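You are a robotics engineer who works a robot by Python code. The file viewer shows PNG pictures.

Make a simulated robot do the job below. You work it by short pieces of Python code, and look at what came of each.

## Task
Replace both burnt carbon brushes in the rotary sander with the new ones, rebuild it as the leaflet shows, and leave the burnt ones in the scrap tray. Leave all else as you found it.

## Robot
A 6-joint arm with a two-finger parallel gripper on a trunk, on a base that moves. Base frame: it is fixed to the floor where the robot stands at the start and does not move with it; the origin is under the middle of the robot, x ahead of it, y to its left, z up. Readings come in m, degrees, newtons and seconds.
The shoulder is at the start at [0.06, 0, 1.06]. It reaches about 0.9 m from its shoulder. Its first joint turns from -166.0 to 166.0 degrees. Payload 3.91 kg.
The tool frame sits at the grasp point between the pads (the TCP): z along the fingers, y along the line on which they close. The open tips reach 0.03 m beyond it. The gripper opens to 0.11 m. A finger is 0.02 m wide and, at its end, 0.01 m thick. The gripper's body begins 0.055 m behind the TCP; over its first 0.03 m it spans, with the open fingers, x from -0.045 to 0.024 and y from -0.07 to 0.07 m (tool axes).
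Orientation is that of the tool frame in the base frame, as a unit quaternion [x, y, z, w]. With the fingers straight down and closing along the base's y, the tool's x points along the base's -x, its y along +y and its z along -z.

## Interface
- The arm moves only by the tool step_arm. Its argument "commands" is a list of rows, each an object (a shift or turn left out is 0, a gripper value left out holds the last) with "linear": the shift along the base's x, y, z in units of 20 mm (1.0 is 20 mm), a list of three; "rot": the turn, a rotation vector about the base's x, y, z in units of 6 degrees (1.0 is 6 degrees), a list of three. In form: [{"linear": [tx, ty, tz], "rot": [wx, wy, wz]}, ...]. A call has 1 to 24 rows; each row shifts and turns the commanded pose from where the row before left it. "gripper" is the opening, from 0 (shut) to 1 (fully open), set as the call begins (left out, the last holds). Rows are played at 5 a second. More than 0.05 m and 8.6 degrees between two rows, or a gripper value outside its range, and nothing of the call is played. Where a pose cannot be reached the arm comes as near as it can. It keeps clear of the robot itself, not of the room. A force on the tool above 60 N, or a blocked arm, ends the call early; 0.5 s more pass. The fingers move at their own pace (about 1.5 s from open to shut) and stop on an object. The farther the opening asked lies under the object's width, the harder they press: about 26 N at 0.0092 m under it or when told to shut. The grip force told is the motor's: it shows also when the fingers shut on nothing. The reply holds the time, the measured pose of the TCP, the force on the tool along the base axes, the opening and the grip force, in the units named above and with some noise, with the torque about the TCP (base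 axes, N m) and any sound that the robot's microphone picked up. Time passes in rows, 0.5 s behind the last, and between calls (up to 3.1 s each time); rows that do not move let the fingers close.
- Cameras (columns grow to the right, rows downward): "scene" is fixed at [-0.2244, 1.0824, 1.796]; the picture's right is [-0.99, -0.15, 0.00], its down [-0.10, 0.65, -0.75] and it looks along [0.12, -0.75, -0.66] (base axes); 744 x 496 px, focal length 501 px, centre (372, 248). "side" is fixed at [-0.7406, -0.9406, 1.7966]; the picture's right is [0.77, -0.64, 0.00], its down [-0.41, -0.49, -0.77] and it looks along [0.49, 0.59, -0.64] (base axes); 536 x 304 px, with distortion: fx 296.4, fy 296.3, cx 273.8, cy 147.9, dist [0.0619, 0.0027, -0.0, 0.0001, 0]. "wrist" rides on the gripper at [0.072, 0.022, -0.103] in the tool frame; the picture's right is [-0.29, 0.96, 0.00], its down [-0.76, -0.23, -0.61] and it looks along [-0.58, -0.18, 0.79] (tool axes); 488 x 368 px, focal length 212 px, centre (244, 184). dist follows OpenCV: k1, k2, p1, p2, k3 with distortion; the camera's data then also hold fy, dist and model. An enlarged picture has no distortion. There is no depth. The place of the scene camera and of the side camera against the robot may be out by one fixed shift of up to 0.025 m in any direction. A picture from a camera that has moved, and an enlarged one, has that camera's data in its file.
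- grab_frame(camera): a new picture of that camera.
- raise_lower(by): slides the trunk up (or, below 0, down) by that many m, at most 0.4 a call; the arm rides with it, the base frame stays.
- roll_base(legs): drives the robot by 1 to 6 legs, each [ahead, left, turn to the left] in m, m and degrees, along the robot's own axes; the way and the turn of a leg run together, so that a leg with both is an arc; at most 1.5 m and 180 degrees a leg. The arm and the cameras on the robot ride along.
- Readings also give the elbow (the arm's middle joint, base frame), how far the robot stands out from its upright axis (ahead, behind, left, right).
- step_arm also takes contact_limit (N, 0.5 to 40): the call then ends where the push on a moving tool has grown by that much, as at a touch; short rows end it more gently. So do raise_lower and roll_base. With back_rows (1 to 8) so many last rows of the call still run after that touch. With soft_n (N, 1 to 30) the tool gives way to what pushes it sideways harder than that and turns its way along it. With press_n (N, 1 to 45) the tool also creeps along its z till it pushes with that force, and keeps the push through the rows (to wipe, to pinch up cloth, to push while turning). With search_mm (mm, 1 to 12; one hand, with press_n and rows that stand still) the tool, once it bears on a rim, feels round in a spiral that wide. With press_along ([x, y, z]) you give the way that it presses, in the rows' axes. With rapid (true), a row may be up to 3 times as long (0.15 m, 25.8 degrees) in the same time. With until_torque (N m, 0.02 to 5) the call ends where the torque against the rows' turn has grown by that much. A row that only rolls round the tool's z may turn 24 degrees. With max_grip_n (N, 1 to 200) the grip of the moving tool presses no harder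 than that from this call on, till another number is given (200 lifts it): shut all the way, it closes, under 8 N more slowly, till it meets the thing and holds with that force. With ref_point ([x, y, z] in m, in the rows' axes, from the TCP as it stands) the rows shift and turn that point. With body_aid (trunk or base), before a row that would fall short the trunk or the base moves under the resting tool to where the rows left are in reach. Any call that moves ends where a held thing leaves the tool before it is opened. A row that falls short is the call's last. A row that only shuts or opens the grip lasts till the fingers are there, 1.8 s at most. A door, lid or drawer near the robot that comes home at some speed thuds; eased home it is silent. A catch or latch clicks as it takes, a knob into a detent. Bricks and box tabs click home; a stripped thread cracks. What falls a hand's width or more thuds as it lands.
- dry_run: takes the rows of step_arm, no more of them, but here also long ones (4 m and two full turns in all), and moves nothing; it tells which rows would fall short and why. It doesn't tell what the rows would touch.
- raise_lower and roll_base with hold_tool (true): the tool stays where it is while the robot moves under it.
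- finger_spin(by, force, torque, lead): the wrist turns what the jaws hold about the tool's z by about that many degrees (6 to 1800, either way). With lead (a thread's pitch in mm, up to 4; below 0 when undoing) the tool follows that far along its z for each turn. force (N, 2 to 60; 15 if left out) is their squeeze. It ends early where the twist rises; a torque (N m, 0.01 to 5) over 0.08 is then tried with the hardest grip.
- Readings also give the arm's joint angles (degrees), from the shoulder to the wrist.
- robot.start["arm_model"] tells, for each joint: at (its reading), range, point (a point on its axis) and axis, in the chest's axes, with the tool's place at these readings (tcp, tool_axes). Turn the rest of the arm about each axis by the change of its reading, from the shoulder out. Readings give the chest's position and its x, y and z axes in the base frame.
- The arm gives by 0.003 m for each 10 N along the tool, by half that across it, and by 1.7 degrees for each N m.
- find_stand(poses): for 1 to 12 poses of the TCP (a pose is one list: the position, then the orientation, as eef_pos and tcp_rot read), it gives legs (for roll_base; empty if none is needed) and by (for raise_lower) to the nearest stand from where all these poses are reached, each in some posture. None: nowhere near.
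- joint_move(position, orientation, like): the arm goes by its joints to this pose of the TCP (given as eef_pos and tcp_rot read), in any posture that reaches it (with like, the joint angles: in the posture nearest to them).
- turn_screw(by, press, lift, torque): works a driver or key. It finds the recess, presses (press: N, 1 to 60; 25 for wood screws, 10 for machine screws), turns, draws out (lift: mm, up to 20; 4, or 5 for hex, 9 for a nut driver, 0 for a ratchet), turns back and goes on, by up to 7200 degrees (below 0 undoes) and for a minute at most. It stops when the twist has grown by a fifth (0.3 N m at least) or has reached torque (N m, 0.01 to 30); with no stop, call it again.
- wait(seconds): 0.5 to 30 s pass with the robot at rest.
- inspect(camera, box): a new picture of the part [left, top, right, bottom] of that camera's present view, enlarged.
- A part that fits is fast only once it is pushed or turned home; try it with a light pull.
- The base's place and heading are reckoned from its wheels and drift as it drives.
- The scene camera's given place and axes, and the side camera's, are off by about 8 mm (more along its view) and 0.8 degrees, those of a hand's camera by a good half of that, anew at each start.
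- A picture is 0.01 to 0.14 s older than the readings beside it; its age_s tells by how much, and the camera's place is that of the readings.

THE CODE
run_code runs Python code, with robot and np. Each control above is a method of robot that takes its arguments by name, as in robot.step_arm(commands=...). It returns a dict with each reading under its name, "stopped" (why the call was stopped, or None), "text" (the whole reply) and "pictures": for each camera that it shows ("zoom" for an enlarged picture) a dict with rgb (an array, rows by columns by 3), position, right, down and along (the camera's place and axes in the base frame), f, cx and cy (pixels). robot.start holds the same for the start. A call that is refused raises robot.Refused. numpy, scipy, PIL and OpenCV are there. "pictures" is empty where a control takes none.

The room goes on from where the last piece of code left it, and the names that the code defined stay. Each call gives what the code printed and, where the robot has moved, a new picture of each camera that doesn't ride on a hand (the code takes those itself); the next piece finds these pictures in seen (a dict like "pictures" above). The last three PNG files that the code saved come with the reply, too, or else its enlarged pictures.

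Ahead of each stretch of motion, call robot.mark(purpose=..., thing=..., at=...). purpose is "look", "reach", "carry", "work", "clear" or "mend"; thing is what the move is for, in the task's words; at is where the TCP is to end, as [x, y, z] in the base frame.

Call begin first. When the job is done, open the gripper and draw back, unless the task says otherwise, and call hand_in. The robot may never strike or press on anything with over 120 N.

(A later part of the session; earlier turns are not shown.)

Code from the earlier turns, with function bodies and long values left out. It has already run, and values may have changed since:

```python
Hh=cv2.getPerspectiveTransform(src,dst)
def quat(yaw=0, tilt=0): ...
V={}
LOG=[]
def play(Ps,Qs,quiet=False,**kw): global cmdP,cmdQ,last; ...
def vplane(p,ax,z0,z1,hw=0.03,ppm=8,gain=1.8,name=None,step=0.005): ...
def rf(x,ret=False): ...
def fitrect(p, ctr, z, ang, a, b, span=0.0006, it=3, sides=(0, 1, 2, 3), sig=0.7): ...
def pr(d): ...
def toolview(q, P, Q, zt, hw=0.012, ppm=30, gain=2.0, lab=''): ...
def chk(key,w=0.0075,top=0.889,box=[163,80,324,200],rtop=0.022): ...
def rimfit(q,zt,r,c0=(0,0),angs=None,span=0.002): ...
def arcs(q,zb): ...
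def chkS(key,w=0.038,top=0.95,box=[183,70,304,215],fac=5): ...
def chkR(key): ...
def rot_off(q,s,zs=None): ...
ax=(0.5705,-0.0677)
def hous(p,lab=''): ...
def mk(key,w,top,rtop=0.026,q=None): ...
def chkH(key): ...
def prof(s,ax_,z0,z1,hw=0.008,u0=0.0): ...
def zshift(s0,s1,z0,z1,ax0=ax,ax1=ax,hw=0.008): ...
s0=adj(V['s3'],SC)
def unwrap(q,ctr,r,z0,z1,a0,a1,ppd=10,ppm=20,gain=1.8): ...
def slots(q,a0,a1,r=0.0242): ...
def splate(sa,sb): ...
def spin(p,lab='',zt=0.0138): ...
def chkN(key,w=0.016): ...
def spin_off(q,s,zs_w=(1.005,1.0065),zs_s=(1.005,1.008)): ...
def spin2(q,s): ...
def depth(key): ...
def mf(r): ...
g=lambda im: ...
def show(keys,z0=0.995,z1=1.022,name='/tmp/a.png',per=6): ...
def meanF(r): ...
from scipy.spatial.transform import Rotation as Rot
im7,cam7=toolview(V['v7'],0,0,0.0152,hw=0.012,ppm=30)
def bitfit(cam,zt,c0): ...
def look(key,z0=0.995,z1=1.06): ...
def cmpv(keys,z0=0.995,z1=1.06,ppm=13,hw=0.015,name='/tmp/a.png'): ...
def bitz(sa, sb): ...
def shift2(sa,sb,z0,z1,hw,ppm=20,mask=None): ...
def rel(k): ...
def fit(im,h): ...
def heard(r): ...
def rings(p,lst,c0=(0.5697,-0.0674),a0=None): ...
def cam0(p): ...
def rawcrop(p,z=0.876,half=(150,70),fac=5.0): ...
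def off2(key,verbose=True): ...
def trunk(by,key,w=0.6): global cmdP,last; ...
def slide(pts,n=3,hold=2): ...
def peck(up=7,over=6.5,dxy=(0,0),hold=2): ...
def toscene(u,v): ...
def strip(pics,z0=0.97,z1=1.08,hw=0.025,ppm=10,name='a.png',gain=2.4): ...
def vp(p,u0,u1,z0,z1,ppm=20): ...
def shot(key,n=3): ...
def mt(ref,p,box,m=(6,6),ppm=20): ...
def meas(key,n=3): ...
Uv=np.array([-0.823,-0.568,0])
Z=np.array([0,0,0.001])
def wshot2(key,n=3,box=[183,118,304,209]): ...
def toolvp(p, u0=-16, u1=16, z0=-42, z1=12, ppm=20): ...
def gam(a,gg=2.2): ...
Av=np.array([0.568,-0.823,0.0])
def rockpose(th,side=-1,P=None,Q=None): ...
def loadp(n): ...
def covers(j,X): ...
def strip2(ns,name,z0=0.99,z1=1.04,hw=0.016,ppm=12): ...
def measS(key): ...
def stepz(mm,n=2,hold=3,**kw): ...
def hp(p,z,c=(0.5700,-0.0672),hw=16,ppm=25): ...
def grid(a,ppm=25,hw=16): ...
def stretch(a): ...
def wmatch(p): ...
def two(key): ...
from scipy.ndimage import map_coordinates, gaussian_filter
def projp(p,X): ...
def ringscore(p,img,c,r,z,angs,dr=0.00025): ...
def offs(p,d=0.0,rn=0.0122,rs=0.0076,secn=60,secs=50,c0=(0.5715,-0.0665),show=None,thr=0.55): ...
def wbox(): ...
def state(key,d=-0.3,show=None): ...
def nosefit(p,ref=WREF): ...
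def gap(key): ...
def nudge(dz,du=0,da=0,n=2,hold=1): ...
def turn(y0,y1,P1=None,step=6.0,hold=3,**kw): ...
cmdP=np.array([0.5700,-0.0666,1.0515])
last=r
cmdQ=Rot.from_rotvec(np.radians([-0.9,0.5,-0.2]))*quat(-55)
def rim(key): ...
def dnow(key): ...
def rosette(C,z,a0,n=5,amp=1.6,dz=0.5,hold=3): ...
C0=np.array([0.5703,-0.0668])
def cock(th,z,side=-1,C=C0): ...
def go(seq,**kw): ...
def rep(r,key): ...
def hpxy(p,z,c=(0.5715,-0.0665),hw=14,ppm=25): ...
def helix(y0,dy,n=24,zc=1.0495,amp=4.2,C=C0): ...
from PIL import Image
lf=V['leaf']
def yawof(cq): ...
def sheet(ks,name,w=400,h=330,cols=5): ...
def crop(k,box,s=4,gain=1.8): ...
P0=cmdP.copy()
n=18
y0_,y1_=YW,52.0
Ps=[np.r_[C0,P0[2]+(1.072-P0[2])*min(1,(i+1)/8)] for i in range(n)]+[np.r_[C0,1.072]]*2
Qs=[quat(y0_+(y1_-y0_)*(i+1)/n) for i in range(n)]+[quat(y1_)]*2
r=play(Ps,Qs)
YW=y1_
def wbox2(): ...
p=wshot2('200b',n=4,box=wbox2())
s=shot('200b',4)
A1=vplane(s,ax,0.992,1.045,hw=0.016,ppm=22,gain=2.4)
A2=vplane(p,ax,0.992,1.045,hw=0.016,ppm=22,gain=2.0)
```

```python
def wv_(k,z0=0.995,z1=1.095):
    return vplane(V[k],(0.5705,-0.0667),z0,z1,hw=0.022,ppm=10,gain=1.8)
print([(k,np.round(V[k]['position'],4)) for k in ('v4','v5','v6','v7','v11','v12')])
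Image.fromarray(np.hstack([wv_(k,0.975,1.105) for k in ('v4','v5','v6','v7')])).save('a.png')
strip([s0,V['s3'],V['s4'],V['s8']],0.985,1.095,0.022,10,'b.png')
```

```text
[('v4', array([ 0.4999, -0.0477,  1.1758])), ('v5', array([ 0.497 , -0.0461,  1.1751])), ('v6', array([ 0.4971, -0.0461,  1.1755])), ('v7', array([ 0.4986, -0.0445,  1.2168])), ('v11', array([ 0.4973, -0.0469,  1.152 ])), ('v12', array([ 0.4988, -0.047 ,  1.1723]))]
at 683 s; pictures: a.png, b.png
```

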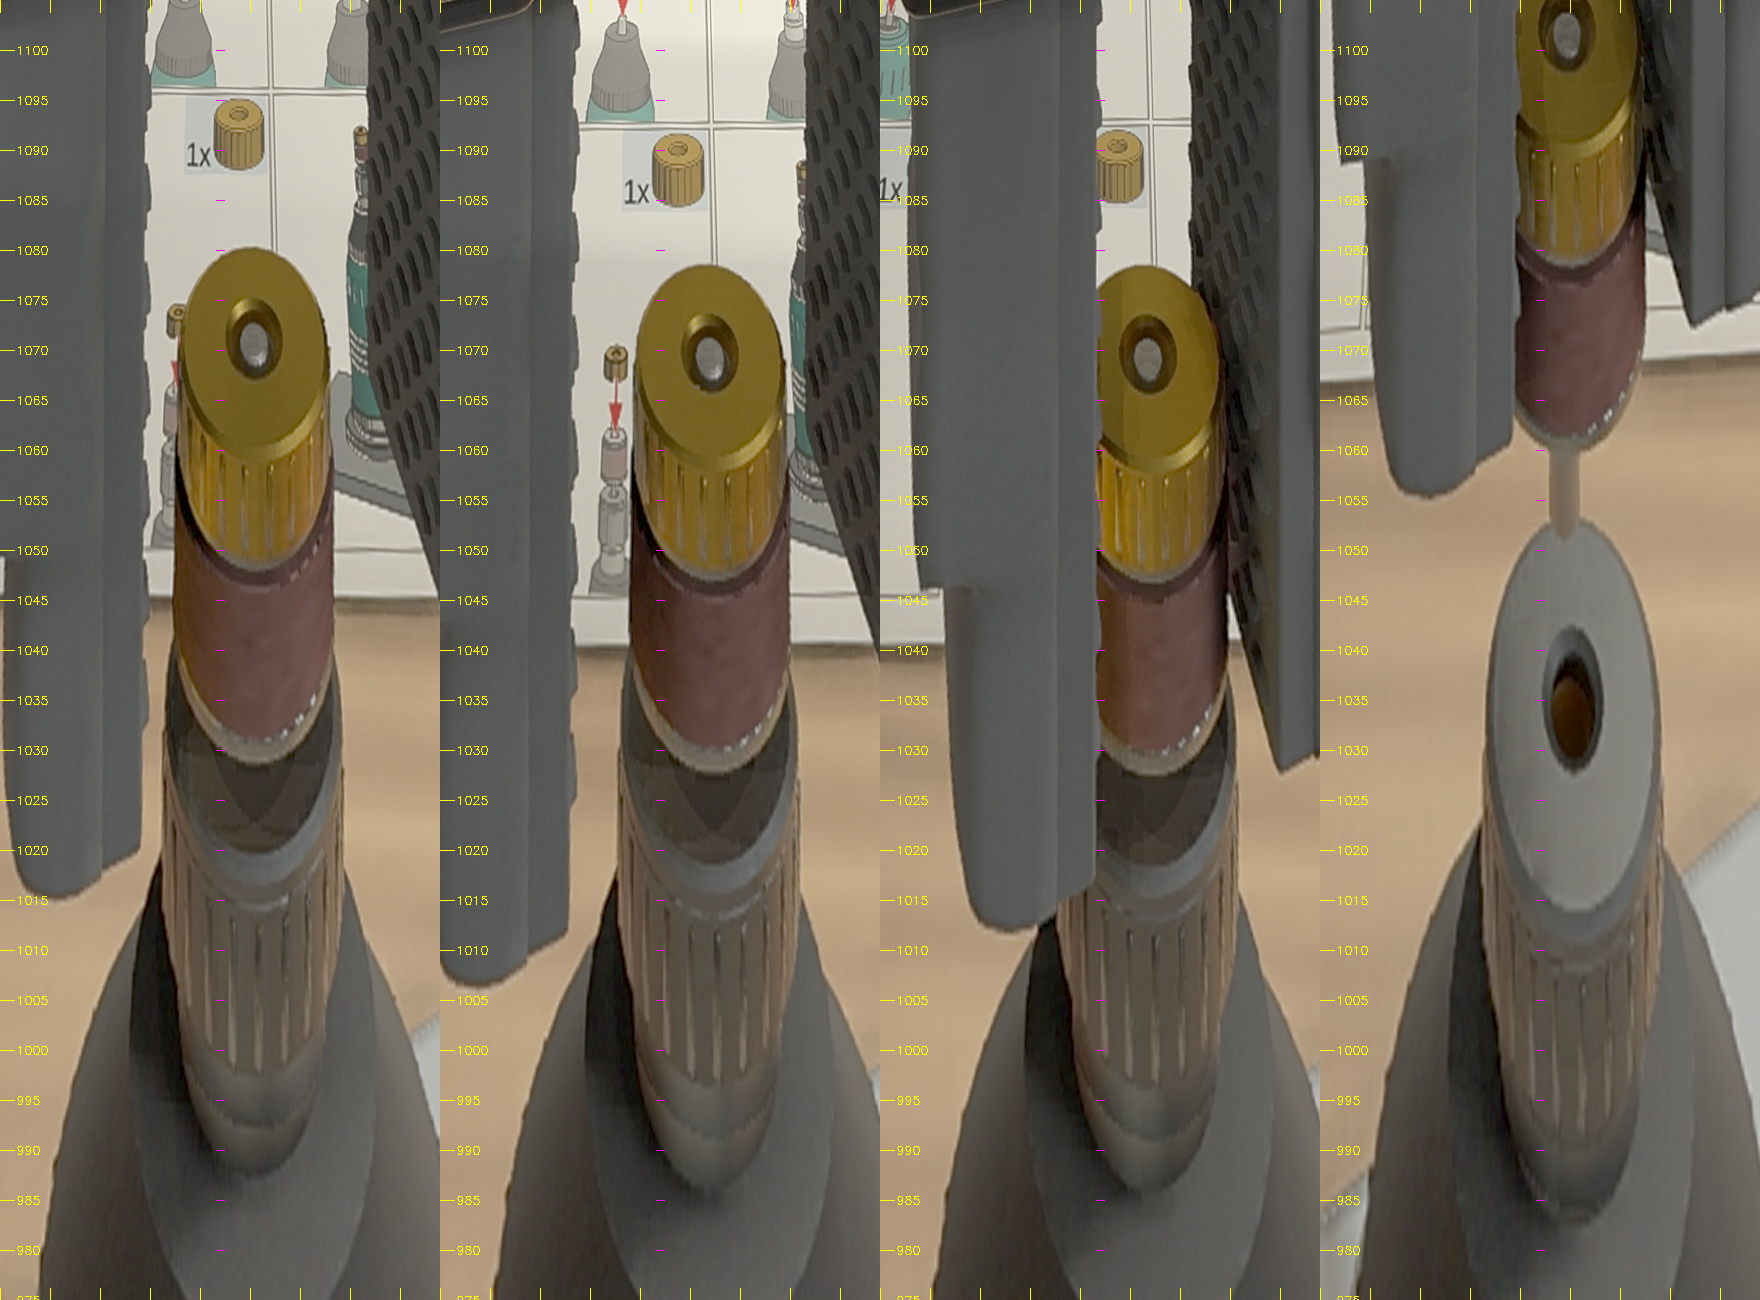

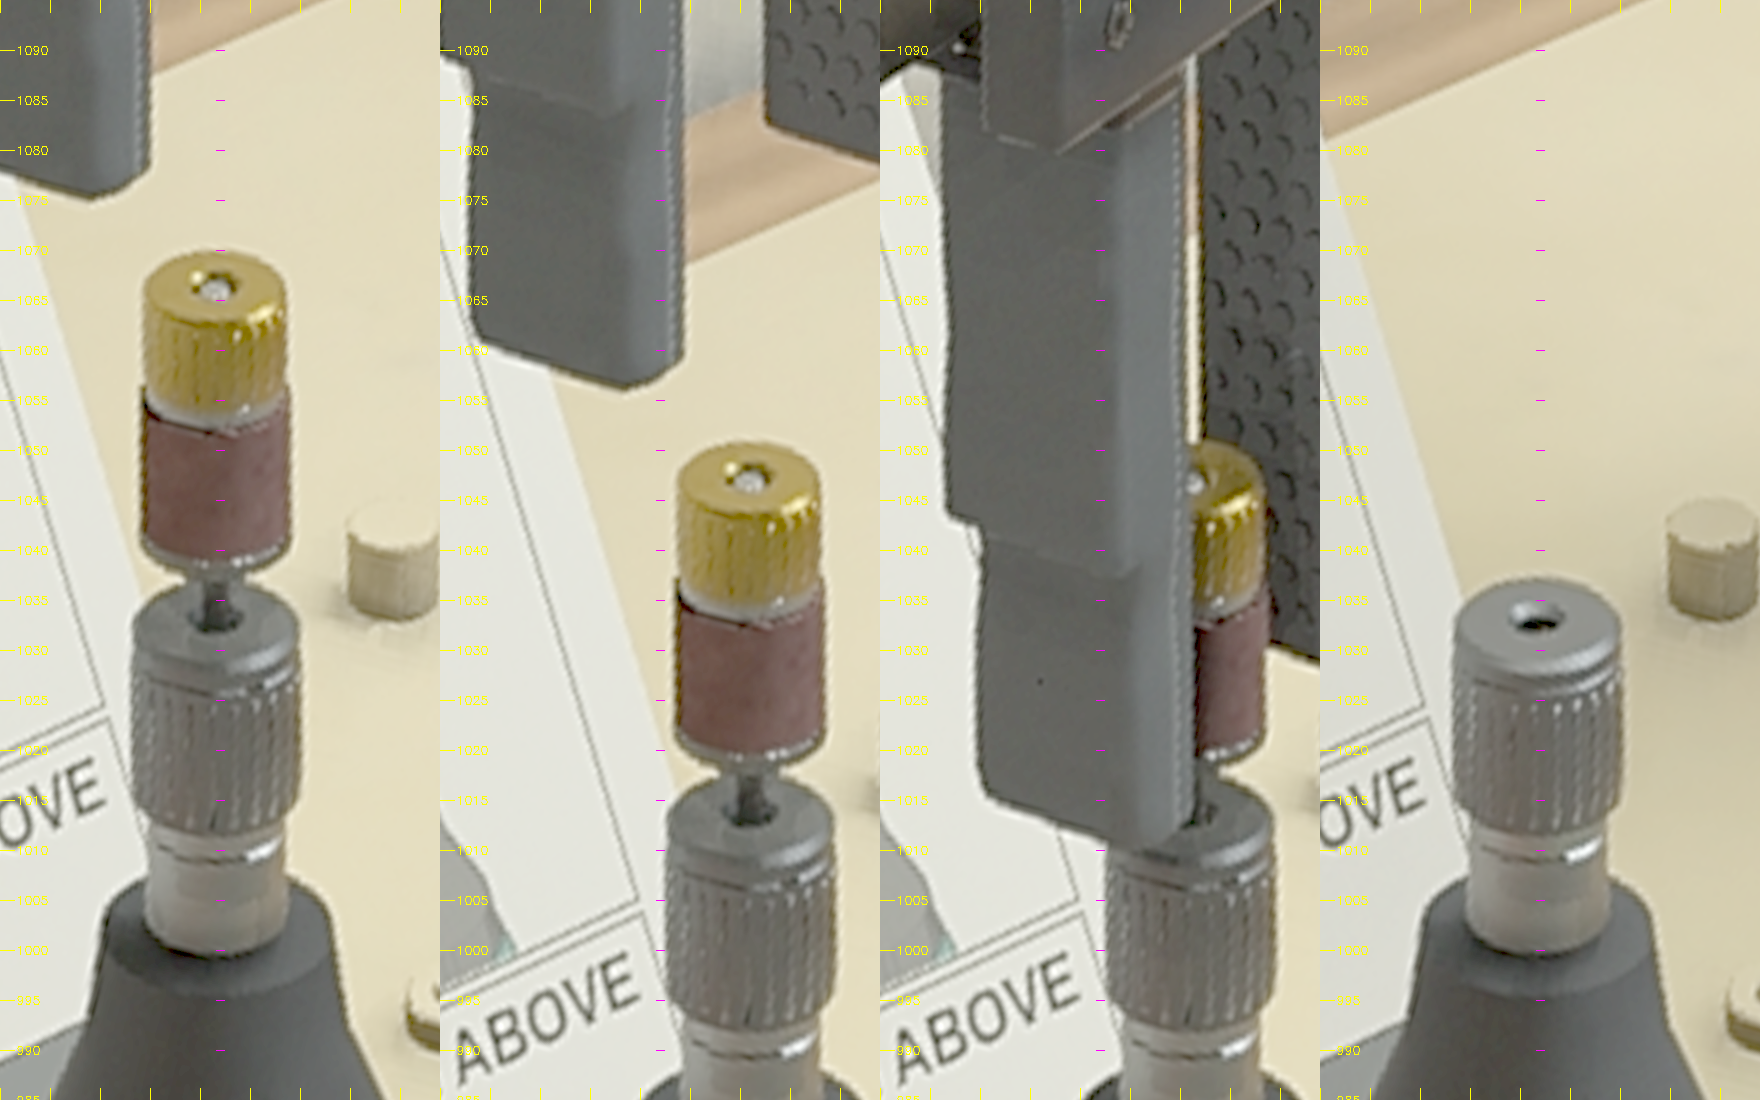

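```python
def edges(A,z,ua,ub,ppm=22,hw=16,z1=1045,dzz=1.0,mode='abs'):
    y0=int((z1-z-dzz)*ppm); y1=int((z1-z+dzz)*ppm)
    row=gaussian_filter(A[y0:y1].astype(float).mean(0),(2.0,0)); g=np.linalg.norm(np.gradient(row,axis=0),axis=1)
    i0=int((ua+hw)*ppm); i1=int((ub+hw)*ppm); i=i0+g[i0:i1].argmax(); return (i+0.5)/ppm-hw
def look(key,save='a.png'):
    p=wshot2(key,n=3,box=wbox2()); s=shot(key,3)
    A1=vplane(s,ax,0.992,1.045,hw=0.016,ppm=22,gain=2.4); A2=vplane(p,ax,0.992,1.045,hw=0.016,ppm=22,gain=2.0)
    Image.fromarray(np.hstack([A1,A2])).save(save); return A1,A2
robot.mark(purpose='mend',thing='spindle',at=[0.5675,-0.071,1.073])
tl=3.3
axis=np.cross([0,0,1.],Uv)          # turning about this moves the top toward +u
Rt=Rot.from_rotvec(axis*np.radians(tl))
print(Rt.apply([0,0,1.])@Uv)
low=cmdP-np.array([0,0,0.0585])
low1=low+Uv*0.00135+Av*0.00175+Z*0.7
P1=low1+Rt.apply([0,0,0.0585]); Q1=Rt*quat(YW)
P0=cmdP.copy()
Ps=[P0+(P1-P0)*f for f in (0.33,0.67,1,1,1)]; Qs=[Rot.from_rotvec(axis*np.radians(tl)*f)*quat(YW) for f in (0.33,0.67,1,1,1)]
r=play(Ps,Qs); print(heard(r))
A1,A2=look('201')
```

```text
0.057561322946384406
t=683.8 eef=[0.5688, -0.071, 1.0746] cam=[ 0.5675 -0.0719  1.0737] cmd=[ 0.5674 -0.0709  1.0726] rotErr=[ 0.01  0.14 -0.02] F=[0.4, -0.9, 0.2] M=[0.02, 0.0, -0.01] w=0.0151 g=26.0 stop=None mean force: [-0.17, -0.13, -1.2] | joints allow a turn about the tool's z of: [190.0, -150.0]
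[]
at 684 s; pictures: scene, side, a.png
```

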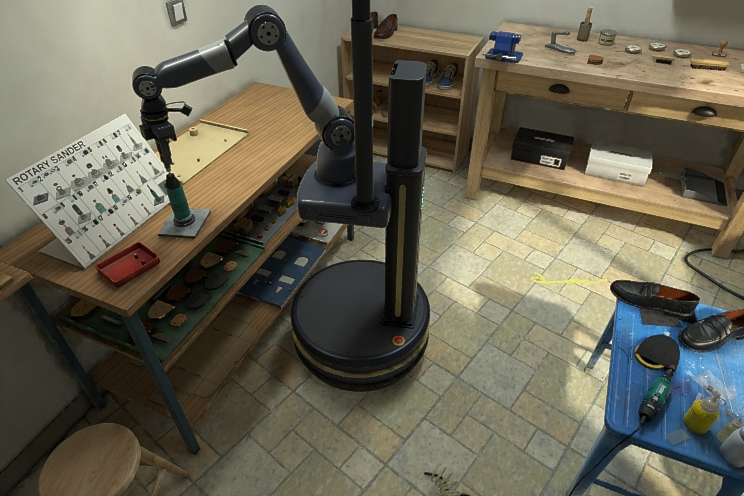

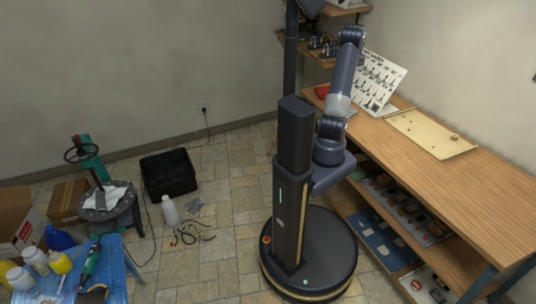

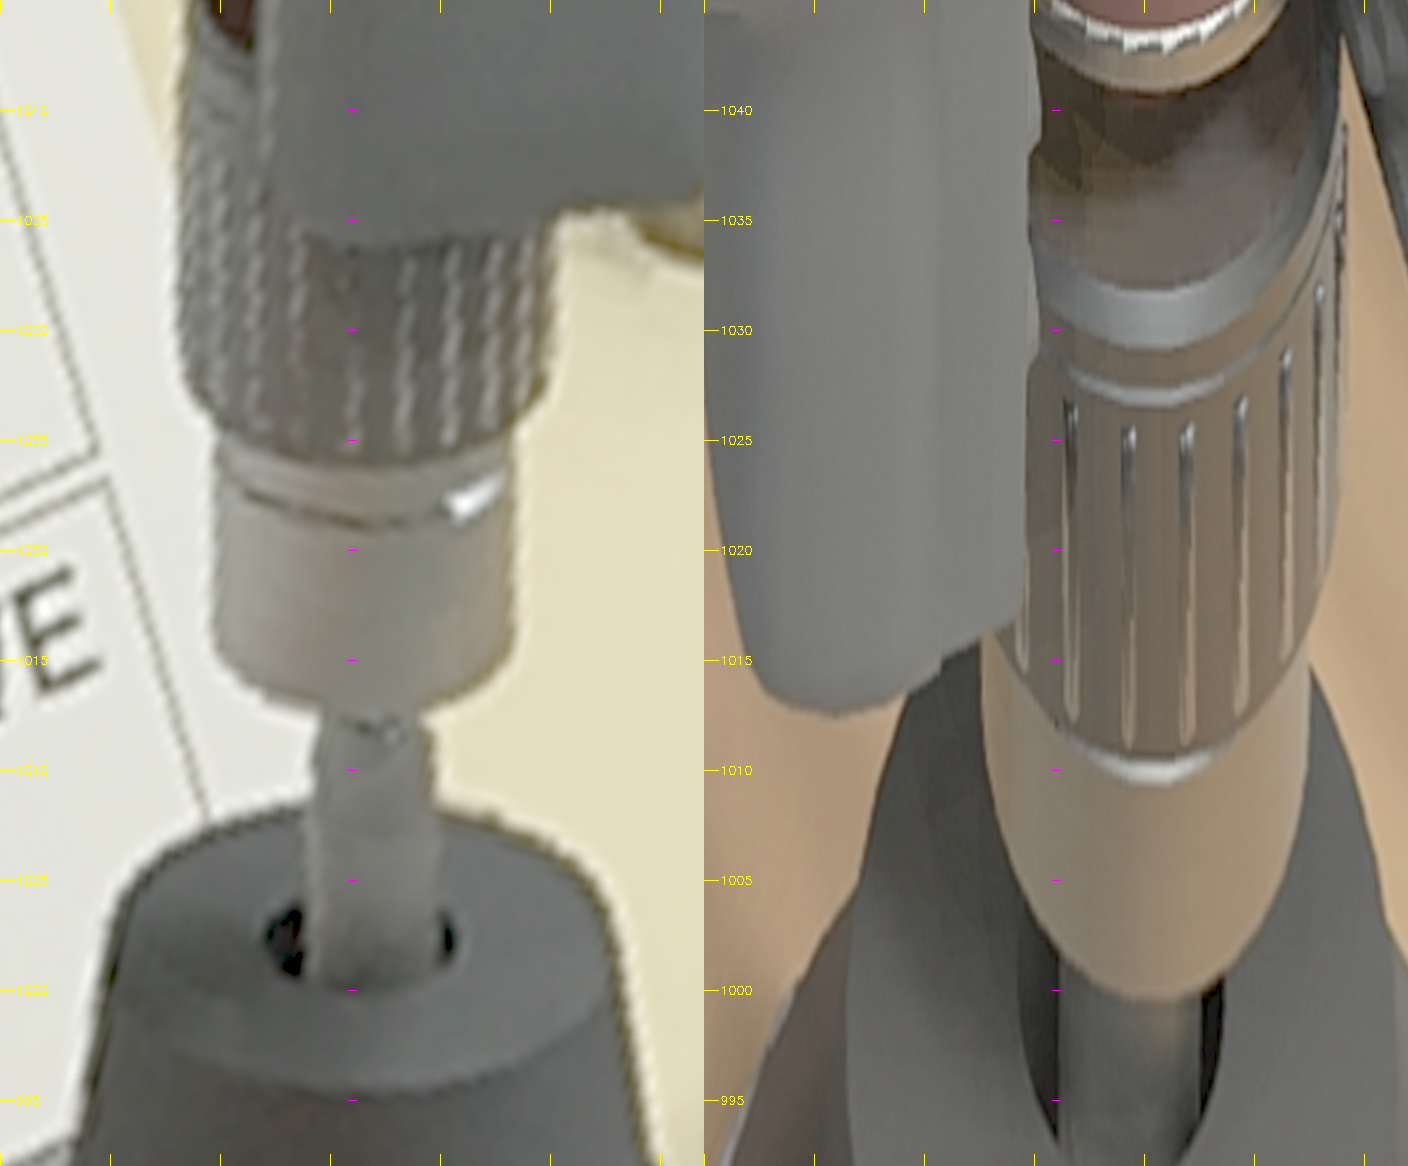

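```python
robot.mark(purpose='work',thing='spindle',at=[0.5669,-0.0707,1.060])
def st(dz,du=0,da=0,n=2,hold=3,**kw):
    P0=cmdP.copy(); P1=P0+Z*dz+Uv*du/1000+Av*da/1000
    Ps=[P0+(P1-P0)*(i+1)/n for i in range(n)]+[P1]*hold
    r=play(Ps,[cmdQ]*len(Ps),quiet=True,**kw)
    try: mf=meanF(r)
    except Exception: mf=None
    print('z',round(cmdP[2]*1000,1),'eef',r['eef_pos'],'F',r['ft_force'],'mean',mf,'w',r['width'],heard(r),r['stopped']); return r
r=st(-4,0.4,-0.5)
A1,A2=look('202')
r=st(-3)
A1,A2=look('203','b.png')
```

```text
z 1068.6 eef [0.5681, -0.0716, 1.0712] F [0.6, 0.1, -0.2] mean [ 0.02 -0.17 -0.66] w 0.0151 [] None
z 1065.6 eef [0.5665, -0.069, 1.0677] F [0.2, 1.2, -0.6] mean [-0.01  0.15 -0.3 ] w 0.0151 [] None
at 686 s; pictures: scene, side, a.png, b.png
```

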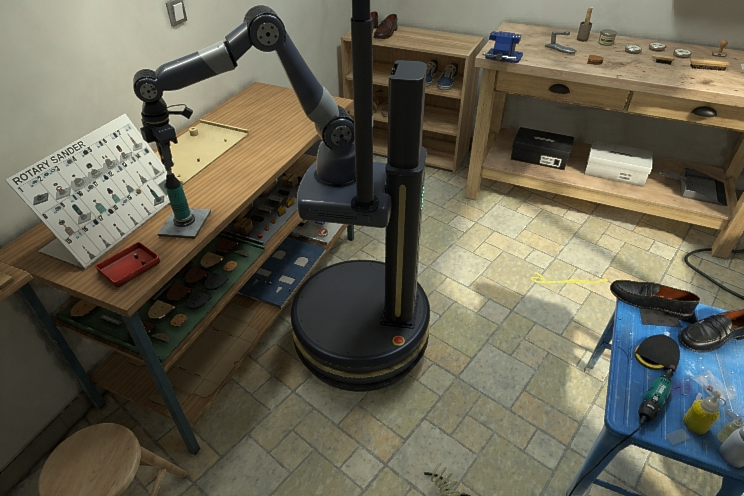

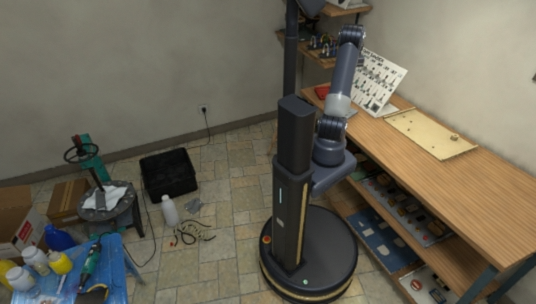

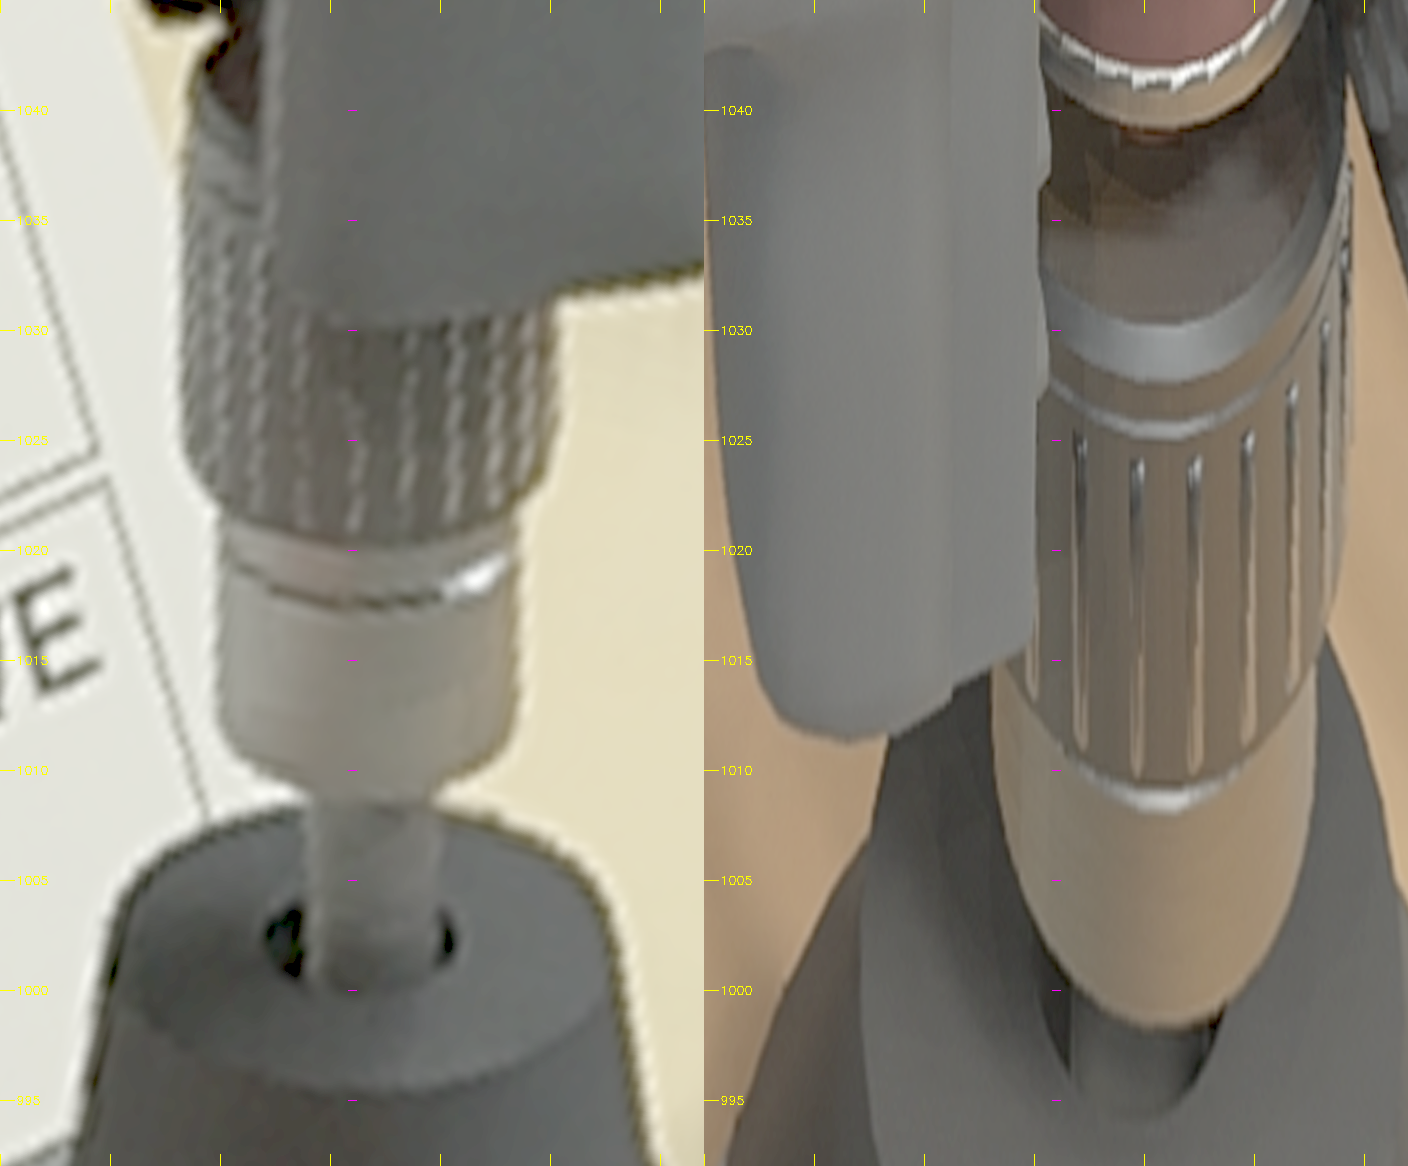

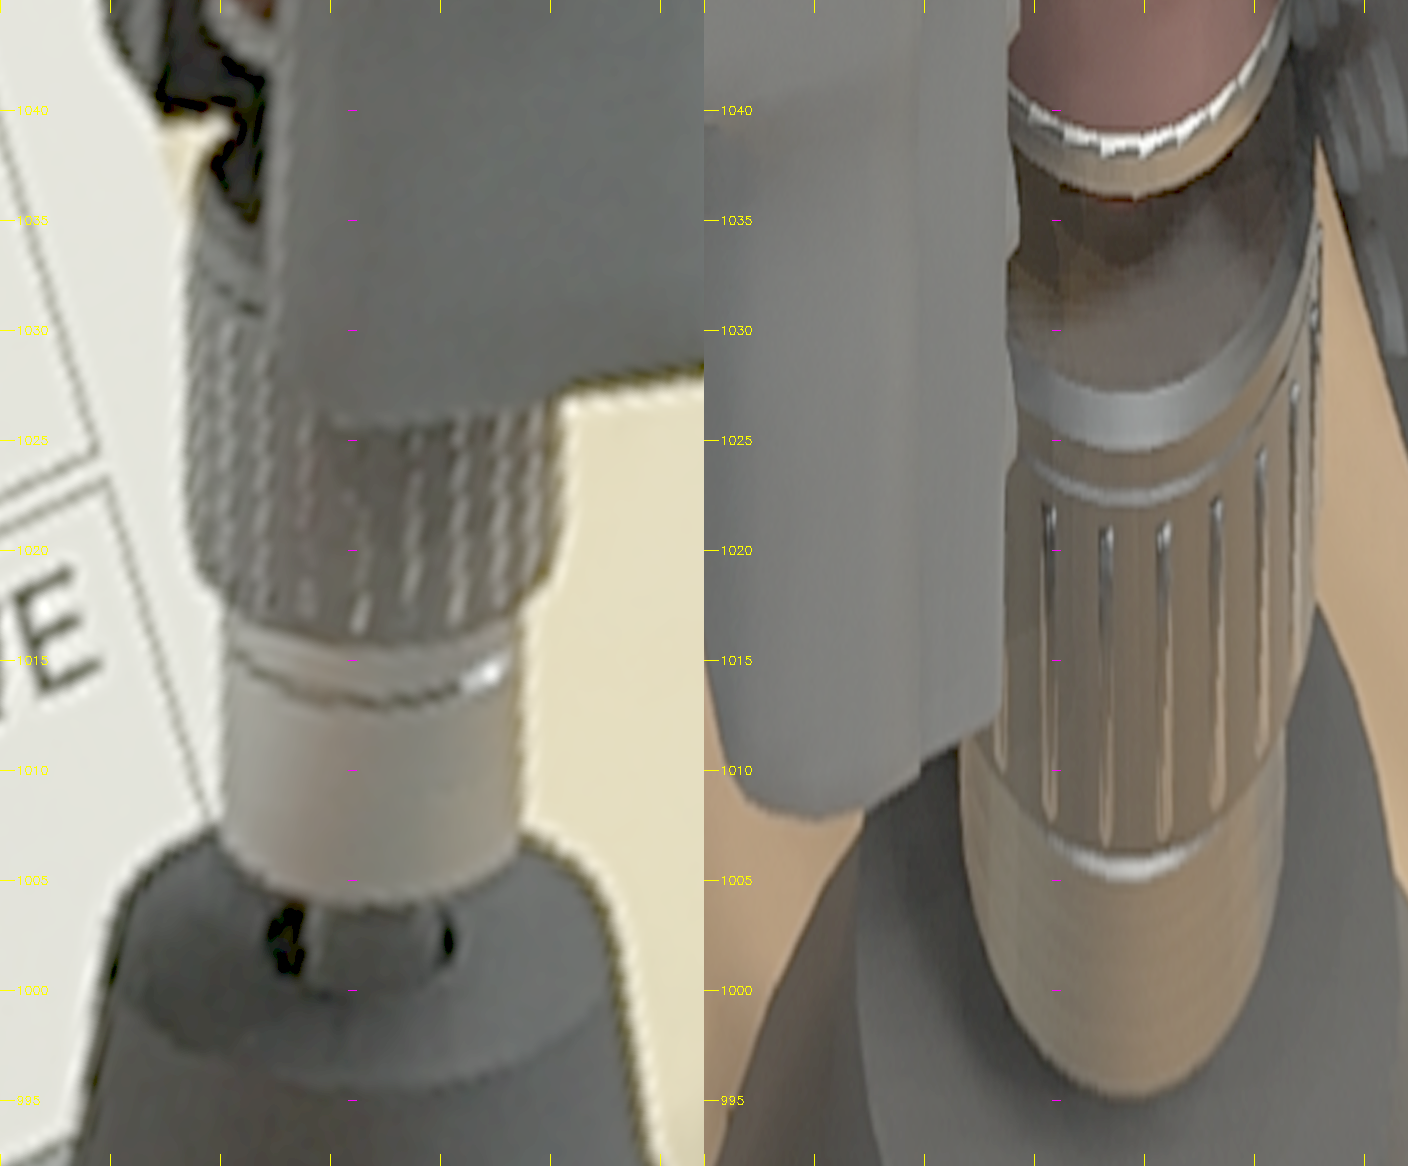

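```python
r=st(-3,0.0,0.5)
A1,A2=look('204')
print('spindle u',(edges(A1,1009,-8,-4)+edges(A1,1009,6,10))/2)
print('wrist spindle',edges(A2,1009,-6,-2),edges(A2,1009,9,13),'nose',edges(A2,1002,-11,-7))
```

```text
z 1062.6 eef [0.5675, -0.0707, 1.0645] F [0.3, -0.3, -0.6] mean [0.15 0.07 0.18] w 0.0151 [] None
spindle u 1.3636363636363633
wrist spindle -2.8863636363636367 9.113636363636363 nose -9.75
at 687 s; pictures: scene, side, a.png
```

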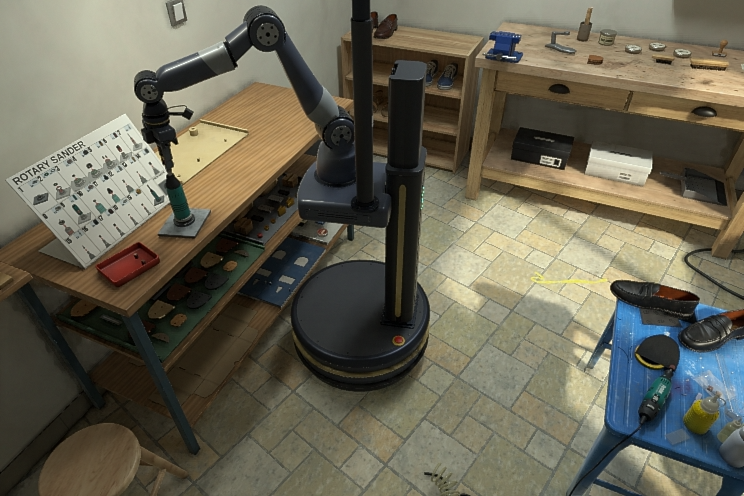

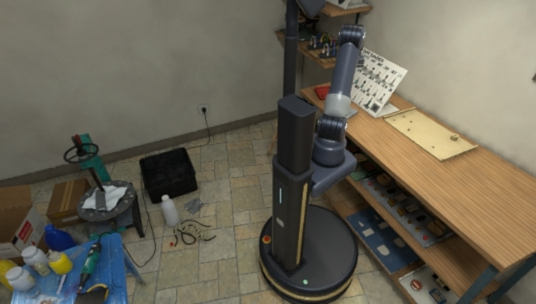

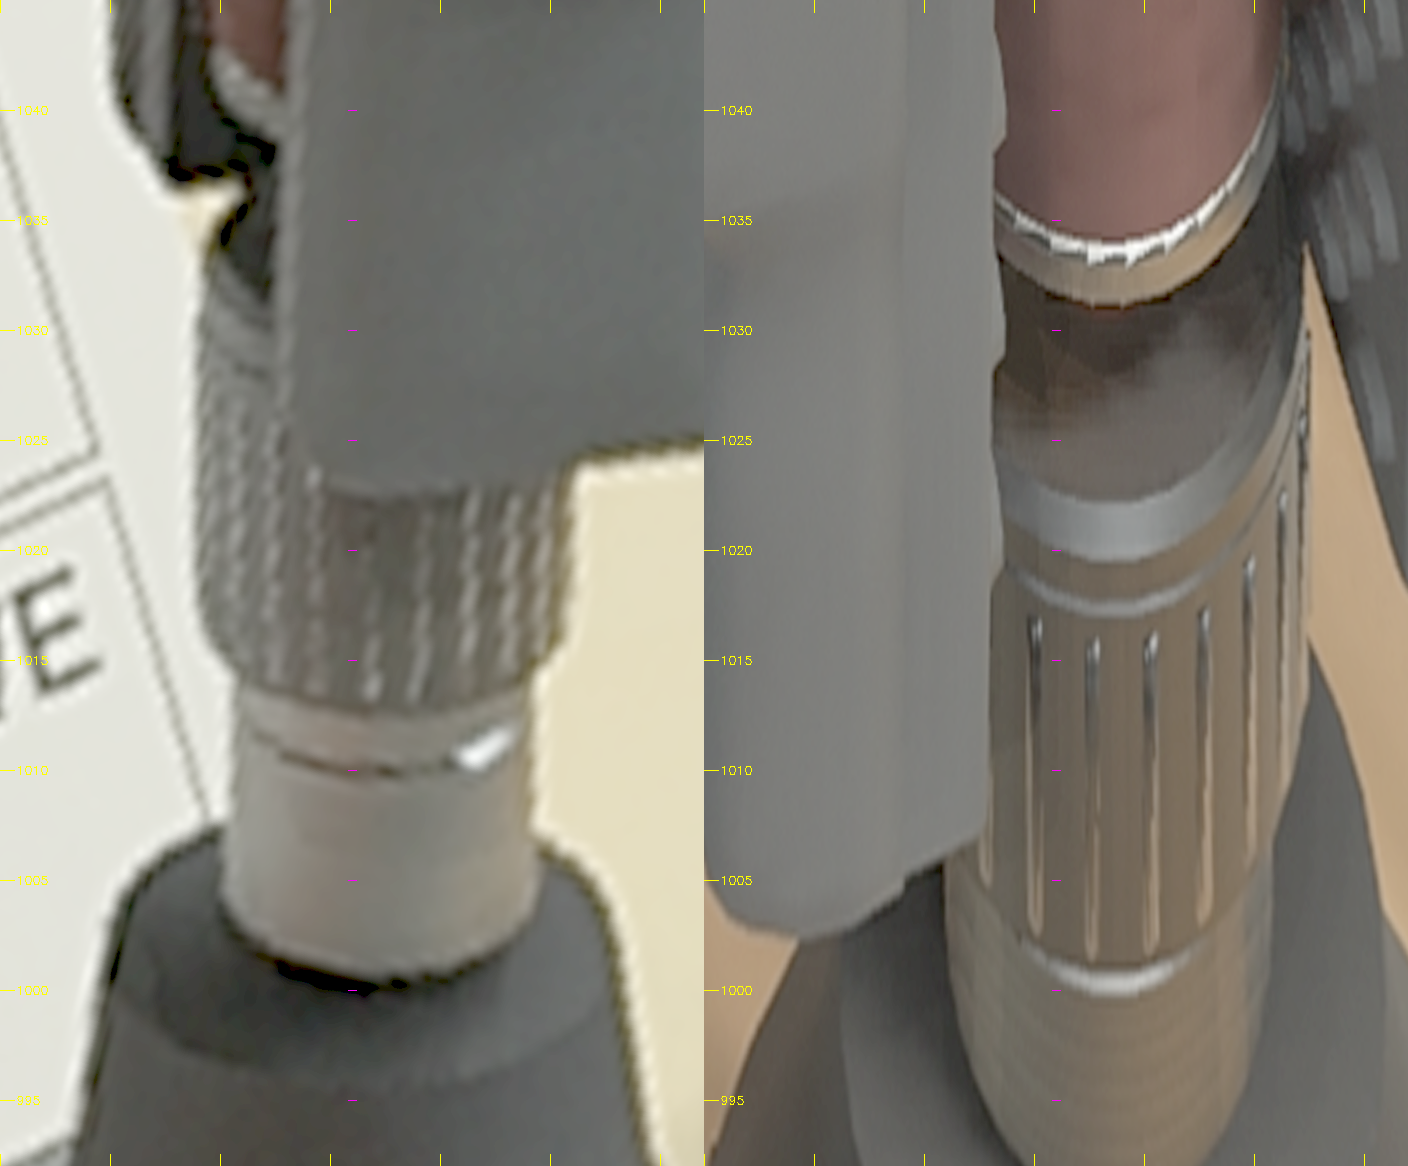

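```python
r=st(0,-0.35,0.7,n=1,hold=2)
A1,A2=look('205')
for i in range(6):
    r=st(-1,n=1,hold=3); s=shot('206_%d'%i,2); print('    low end',mt(s0,s,(-7,7,996,1004),(3,3)).round(2),' ring',mt(s0,s,(-6,6,1006,1014),(3,3)).round(2))
    if heard(r) or meanF(r)[2]>9: break
A1,A2=look('206','b.png')
```

```text
z 1062.6 eef [0.5671, -0.0714, 1.0644] F [0.4, 0.7, -1.1] mean [ 0.5   1.13 -0.14] w 0.0151 [] None
z 1061.6 eef [0.5671, -0.0713, 1.0642] F [1.7, 0.6, 1.8] mean [0.6  0.62 1.83] w 0.0151 [] None
    low end [2.   1.25 0.97]  ring [2.1  1.35 0.88]
z 1060.6 eef [0.5681, -0.0709, 1.0628] F [0.7, -0.1, 1.2] mean [-0.04 -0.02  2.55] w 0.0151 [] None
    low end [ 1.9  -0.5   0.97]  ring [ 2.   -0.65  0.92]
z 1059.6 eef [0.5679, -0.071, 1.0628] F [0.3, -0.4, 2.0] mean [0.52 0.32 1.82] w 0.0151 [] None
    low end [ 2.05 -0.55  0.97]  ring [ 2.05 -0.7   0.94]
z 1058.6 eef [0.5676, -0.0712, 1.0622] F [-0.6, 0.8, 3.1] mean [0.12 0.02 4.29] w 0.0151 [] None
    low end [ 1.35 -0.35  0.98]  ring [ 1.5  -0.45  0.85]
z 1057.6 eef [0.5674, -0.0714, 1.0622] F [0.7, 0.0, 4.1] mean [-0.07 -0.03  4.24] w 0.0151 [] None
    low end [ 1.5  -0.3   0.97]  ring [ 1.7  -0.45  0.94]
z 1056.6 eef [0.5672, -0.0716, 1.0622] F [0.3, 0.4, 5.8] mean [0.19 0.07 5.99] w 0.0151 [] None
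    low end [ 1.75 -0.35  0.96]  ring [ 1.9  -0.5   0.94]
at 693 s; pictures: scene, side, a.png, b.png
```

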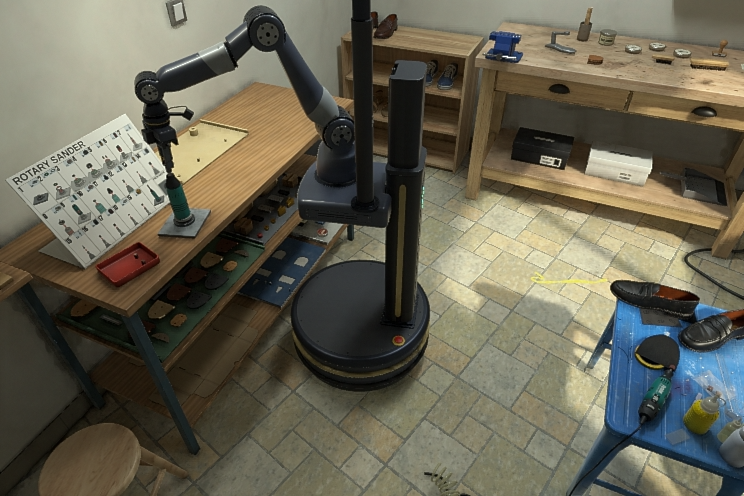

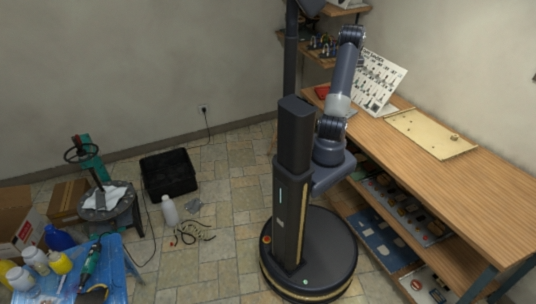

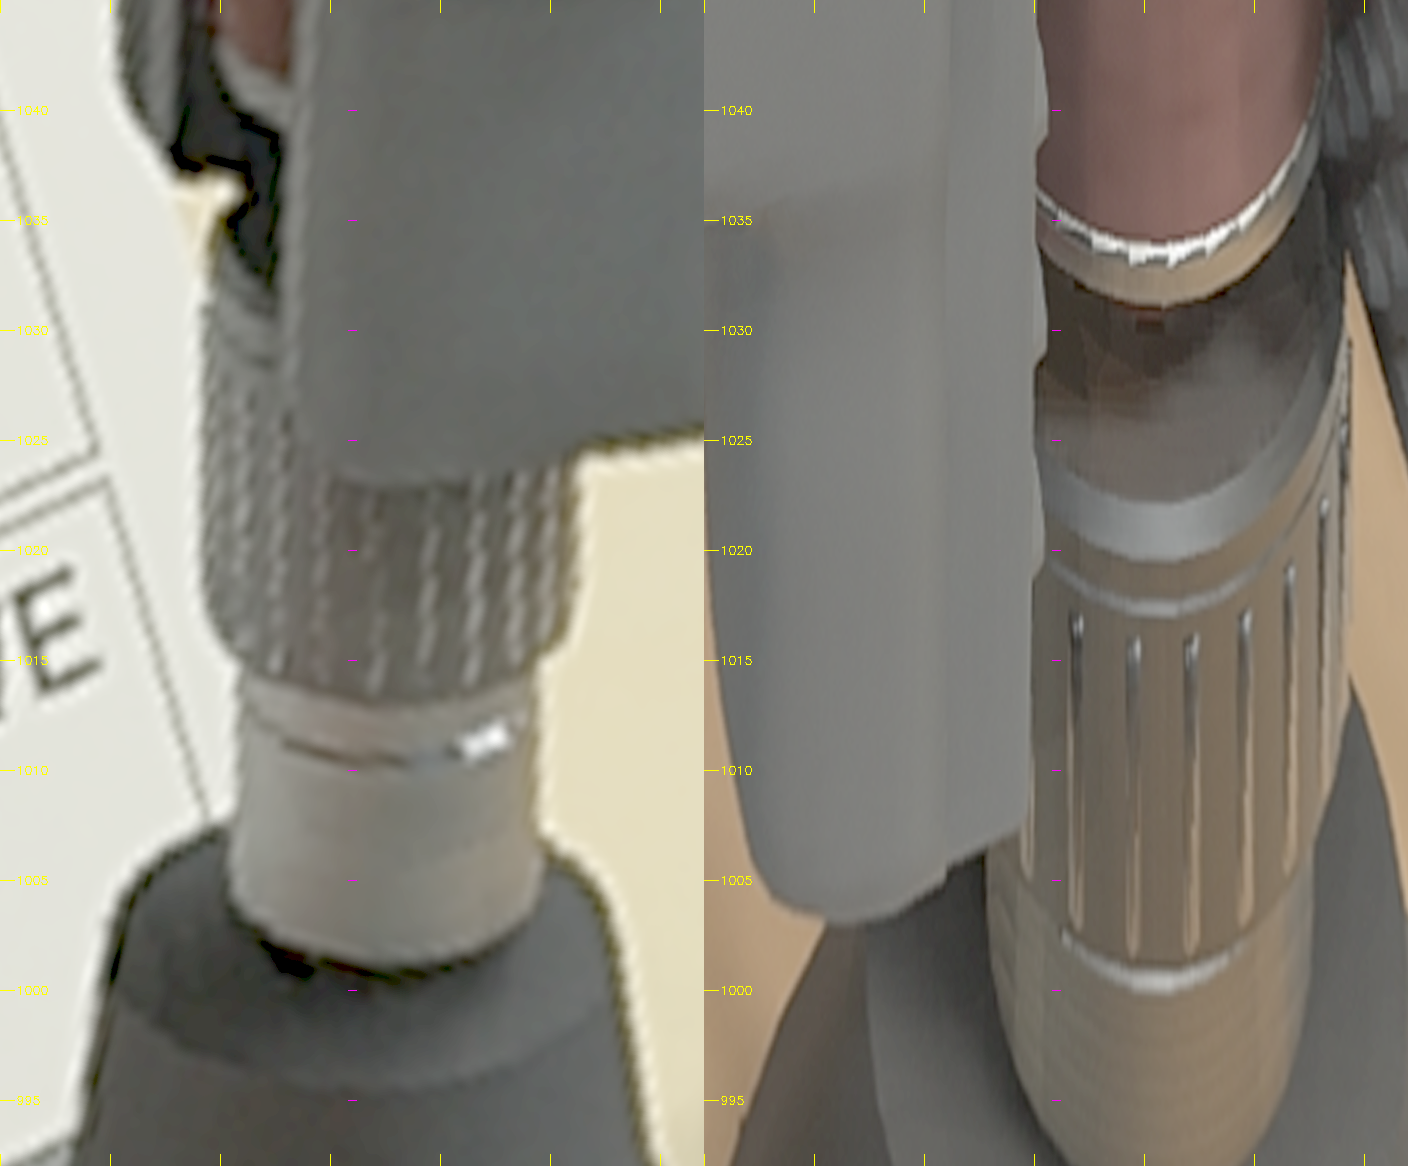

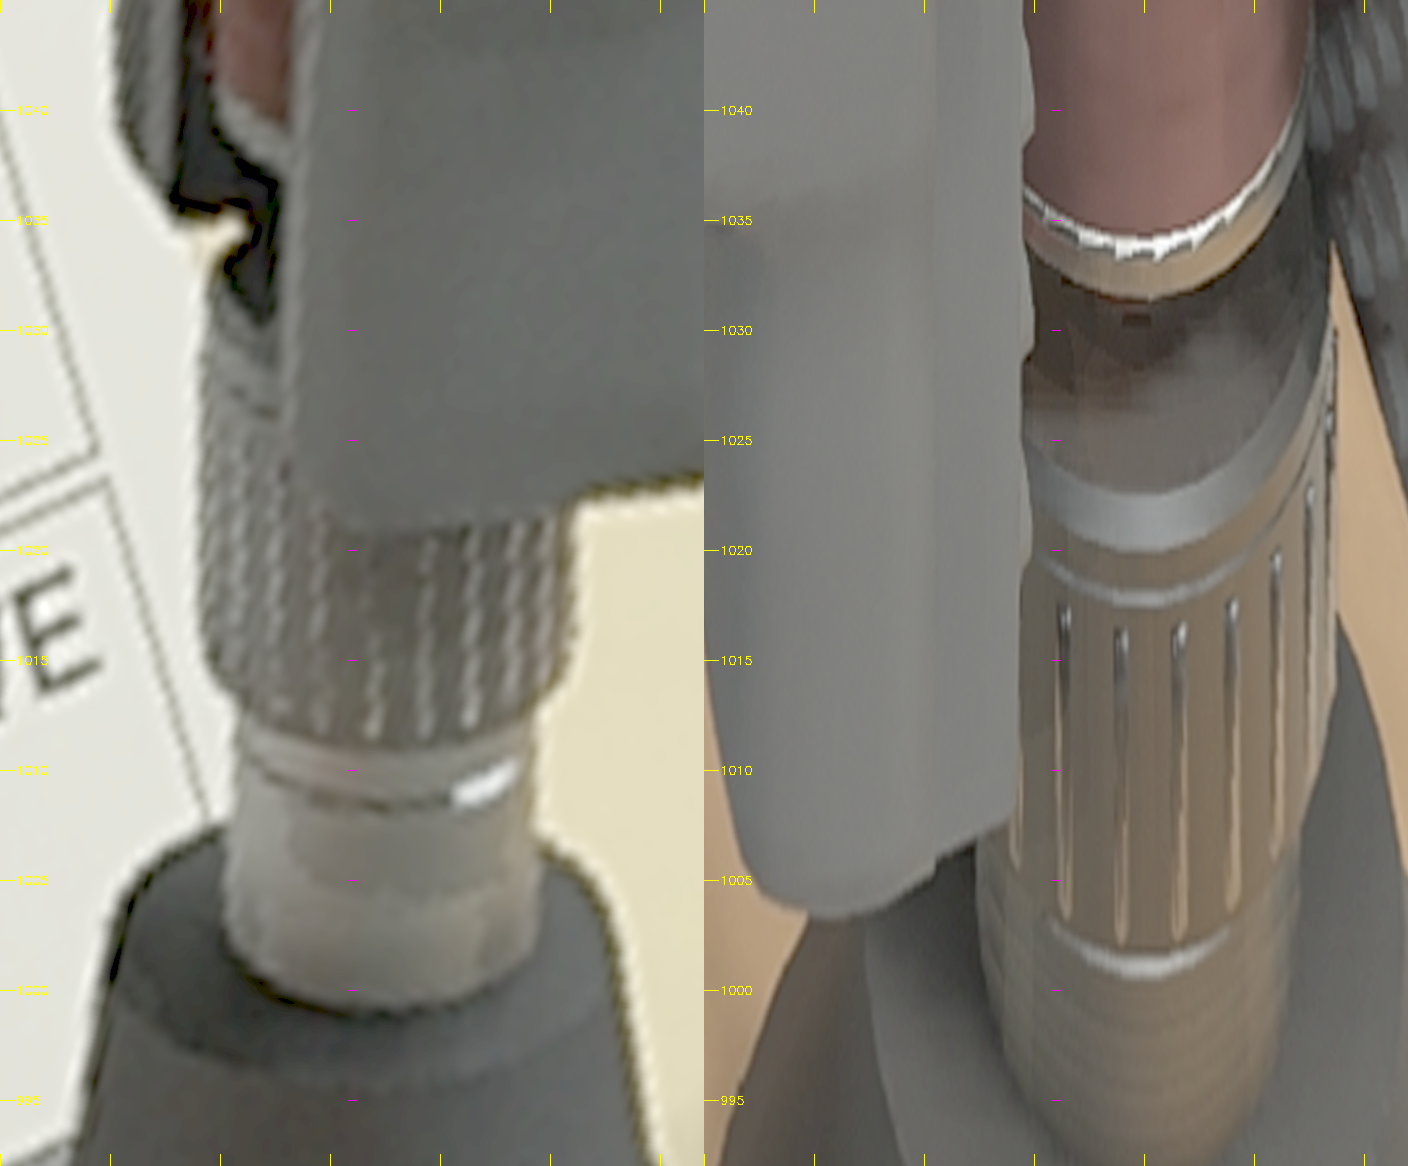

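```python
for k in ('v22','v23','v24'): print(k,V[k]['rgb'].shape,V[k]['f'],V[k]['position'])
Image.fromarray(V['v24']['rgb']).save('a.png')
print(type(lf), type(Hh), np.shape(Hh), 'cam7' in globals() and type(cam7))
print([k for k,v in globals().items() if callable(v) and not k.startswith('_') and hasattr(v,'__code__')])
```

```text
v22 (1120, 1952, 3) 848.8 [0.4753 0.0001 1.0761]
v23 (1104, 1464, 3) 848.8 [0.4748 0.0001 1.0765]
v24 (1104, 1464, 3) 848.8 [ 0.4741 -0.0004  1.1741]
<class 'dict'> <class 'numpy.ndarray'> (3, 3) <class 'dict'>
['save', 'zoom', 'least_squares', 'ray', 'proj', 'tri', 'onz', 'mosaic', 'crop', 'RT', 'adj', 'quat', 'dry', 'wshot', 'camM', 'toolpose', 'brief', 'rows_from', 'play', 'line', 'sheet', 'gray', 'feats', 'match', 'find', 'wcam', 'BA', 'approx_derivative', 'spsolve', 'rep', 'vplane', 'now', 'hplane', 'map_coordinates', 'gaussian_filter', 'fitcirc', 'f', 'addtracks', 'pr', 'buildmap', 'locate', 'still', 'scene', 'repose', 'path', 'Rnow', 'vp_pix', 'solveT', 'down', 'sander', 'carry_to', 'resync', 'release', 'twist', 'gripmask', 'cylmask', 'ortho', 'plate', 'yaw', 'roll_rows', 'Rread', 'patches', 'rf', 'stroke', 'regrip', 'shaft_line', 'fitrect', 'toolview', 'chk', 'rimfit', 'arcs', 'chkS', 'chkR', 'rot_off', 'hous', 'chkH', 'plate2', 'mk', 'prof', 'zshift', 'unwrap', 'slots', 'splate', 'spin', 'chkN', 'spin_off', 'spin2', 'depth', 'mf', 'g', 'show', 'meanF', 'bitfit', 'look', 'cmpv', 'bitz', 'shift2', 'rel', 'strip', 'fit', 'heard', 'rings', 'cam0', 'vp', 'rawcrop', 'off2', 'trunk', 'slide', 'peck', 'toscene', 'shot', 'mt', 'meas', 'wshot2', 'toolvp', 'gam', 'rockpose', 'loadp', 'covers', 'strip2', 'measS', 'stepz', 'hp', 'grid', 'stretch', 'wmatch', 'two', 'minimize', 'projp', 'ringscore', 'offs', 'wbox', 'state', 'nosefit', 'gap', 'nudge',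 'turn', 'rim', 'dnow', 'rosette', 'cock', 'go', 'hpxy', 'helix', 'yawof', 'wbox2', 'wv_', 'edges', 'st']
at 693 s; pictures: a.png
```

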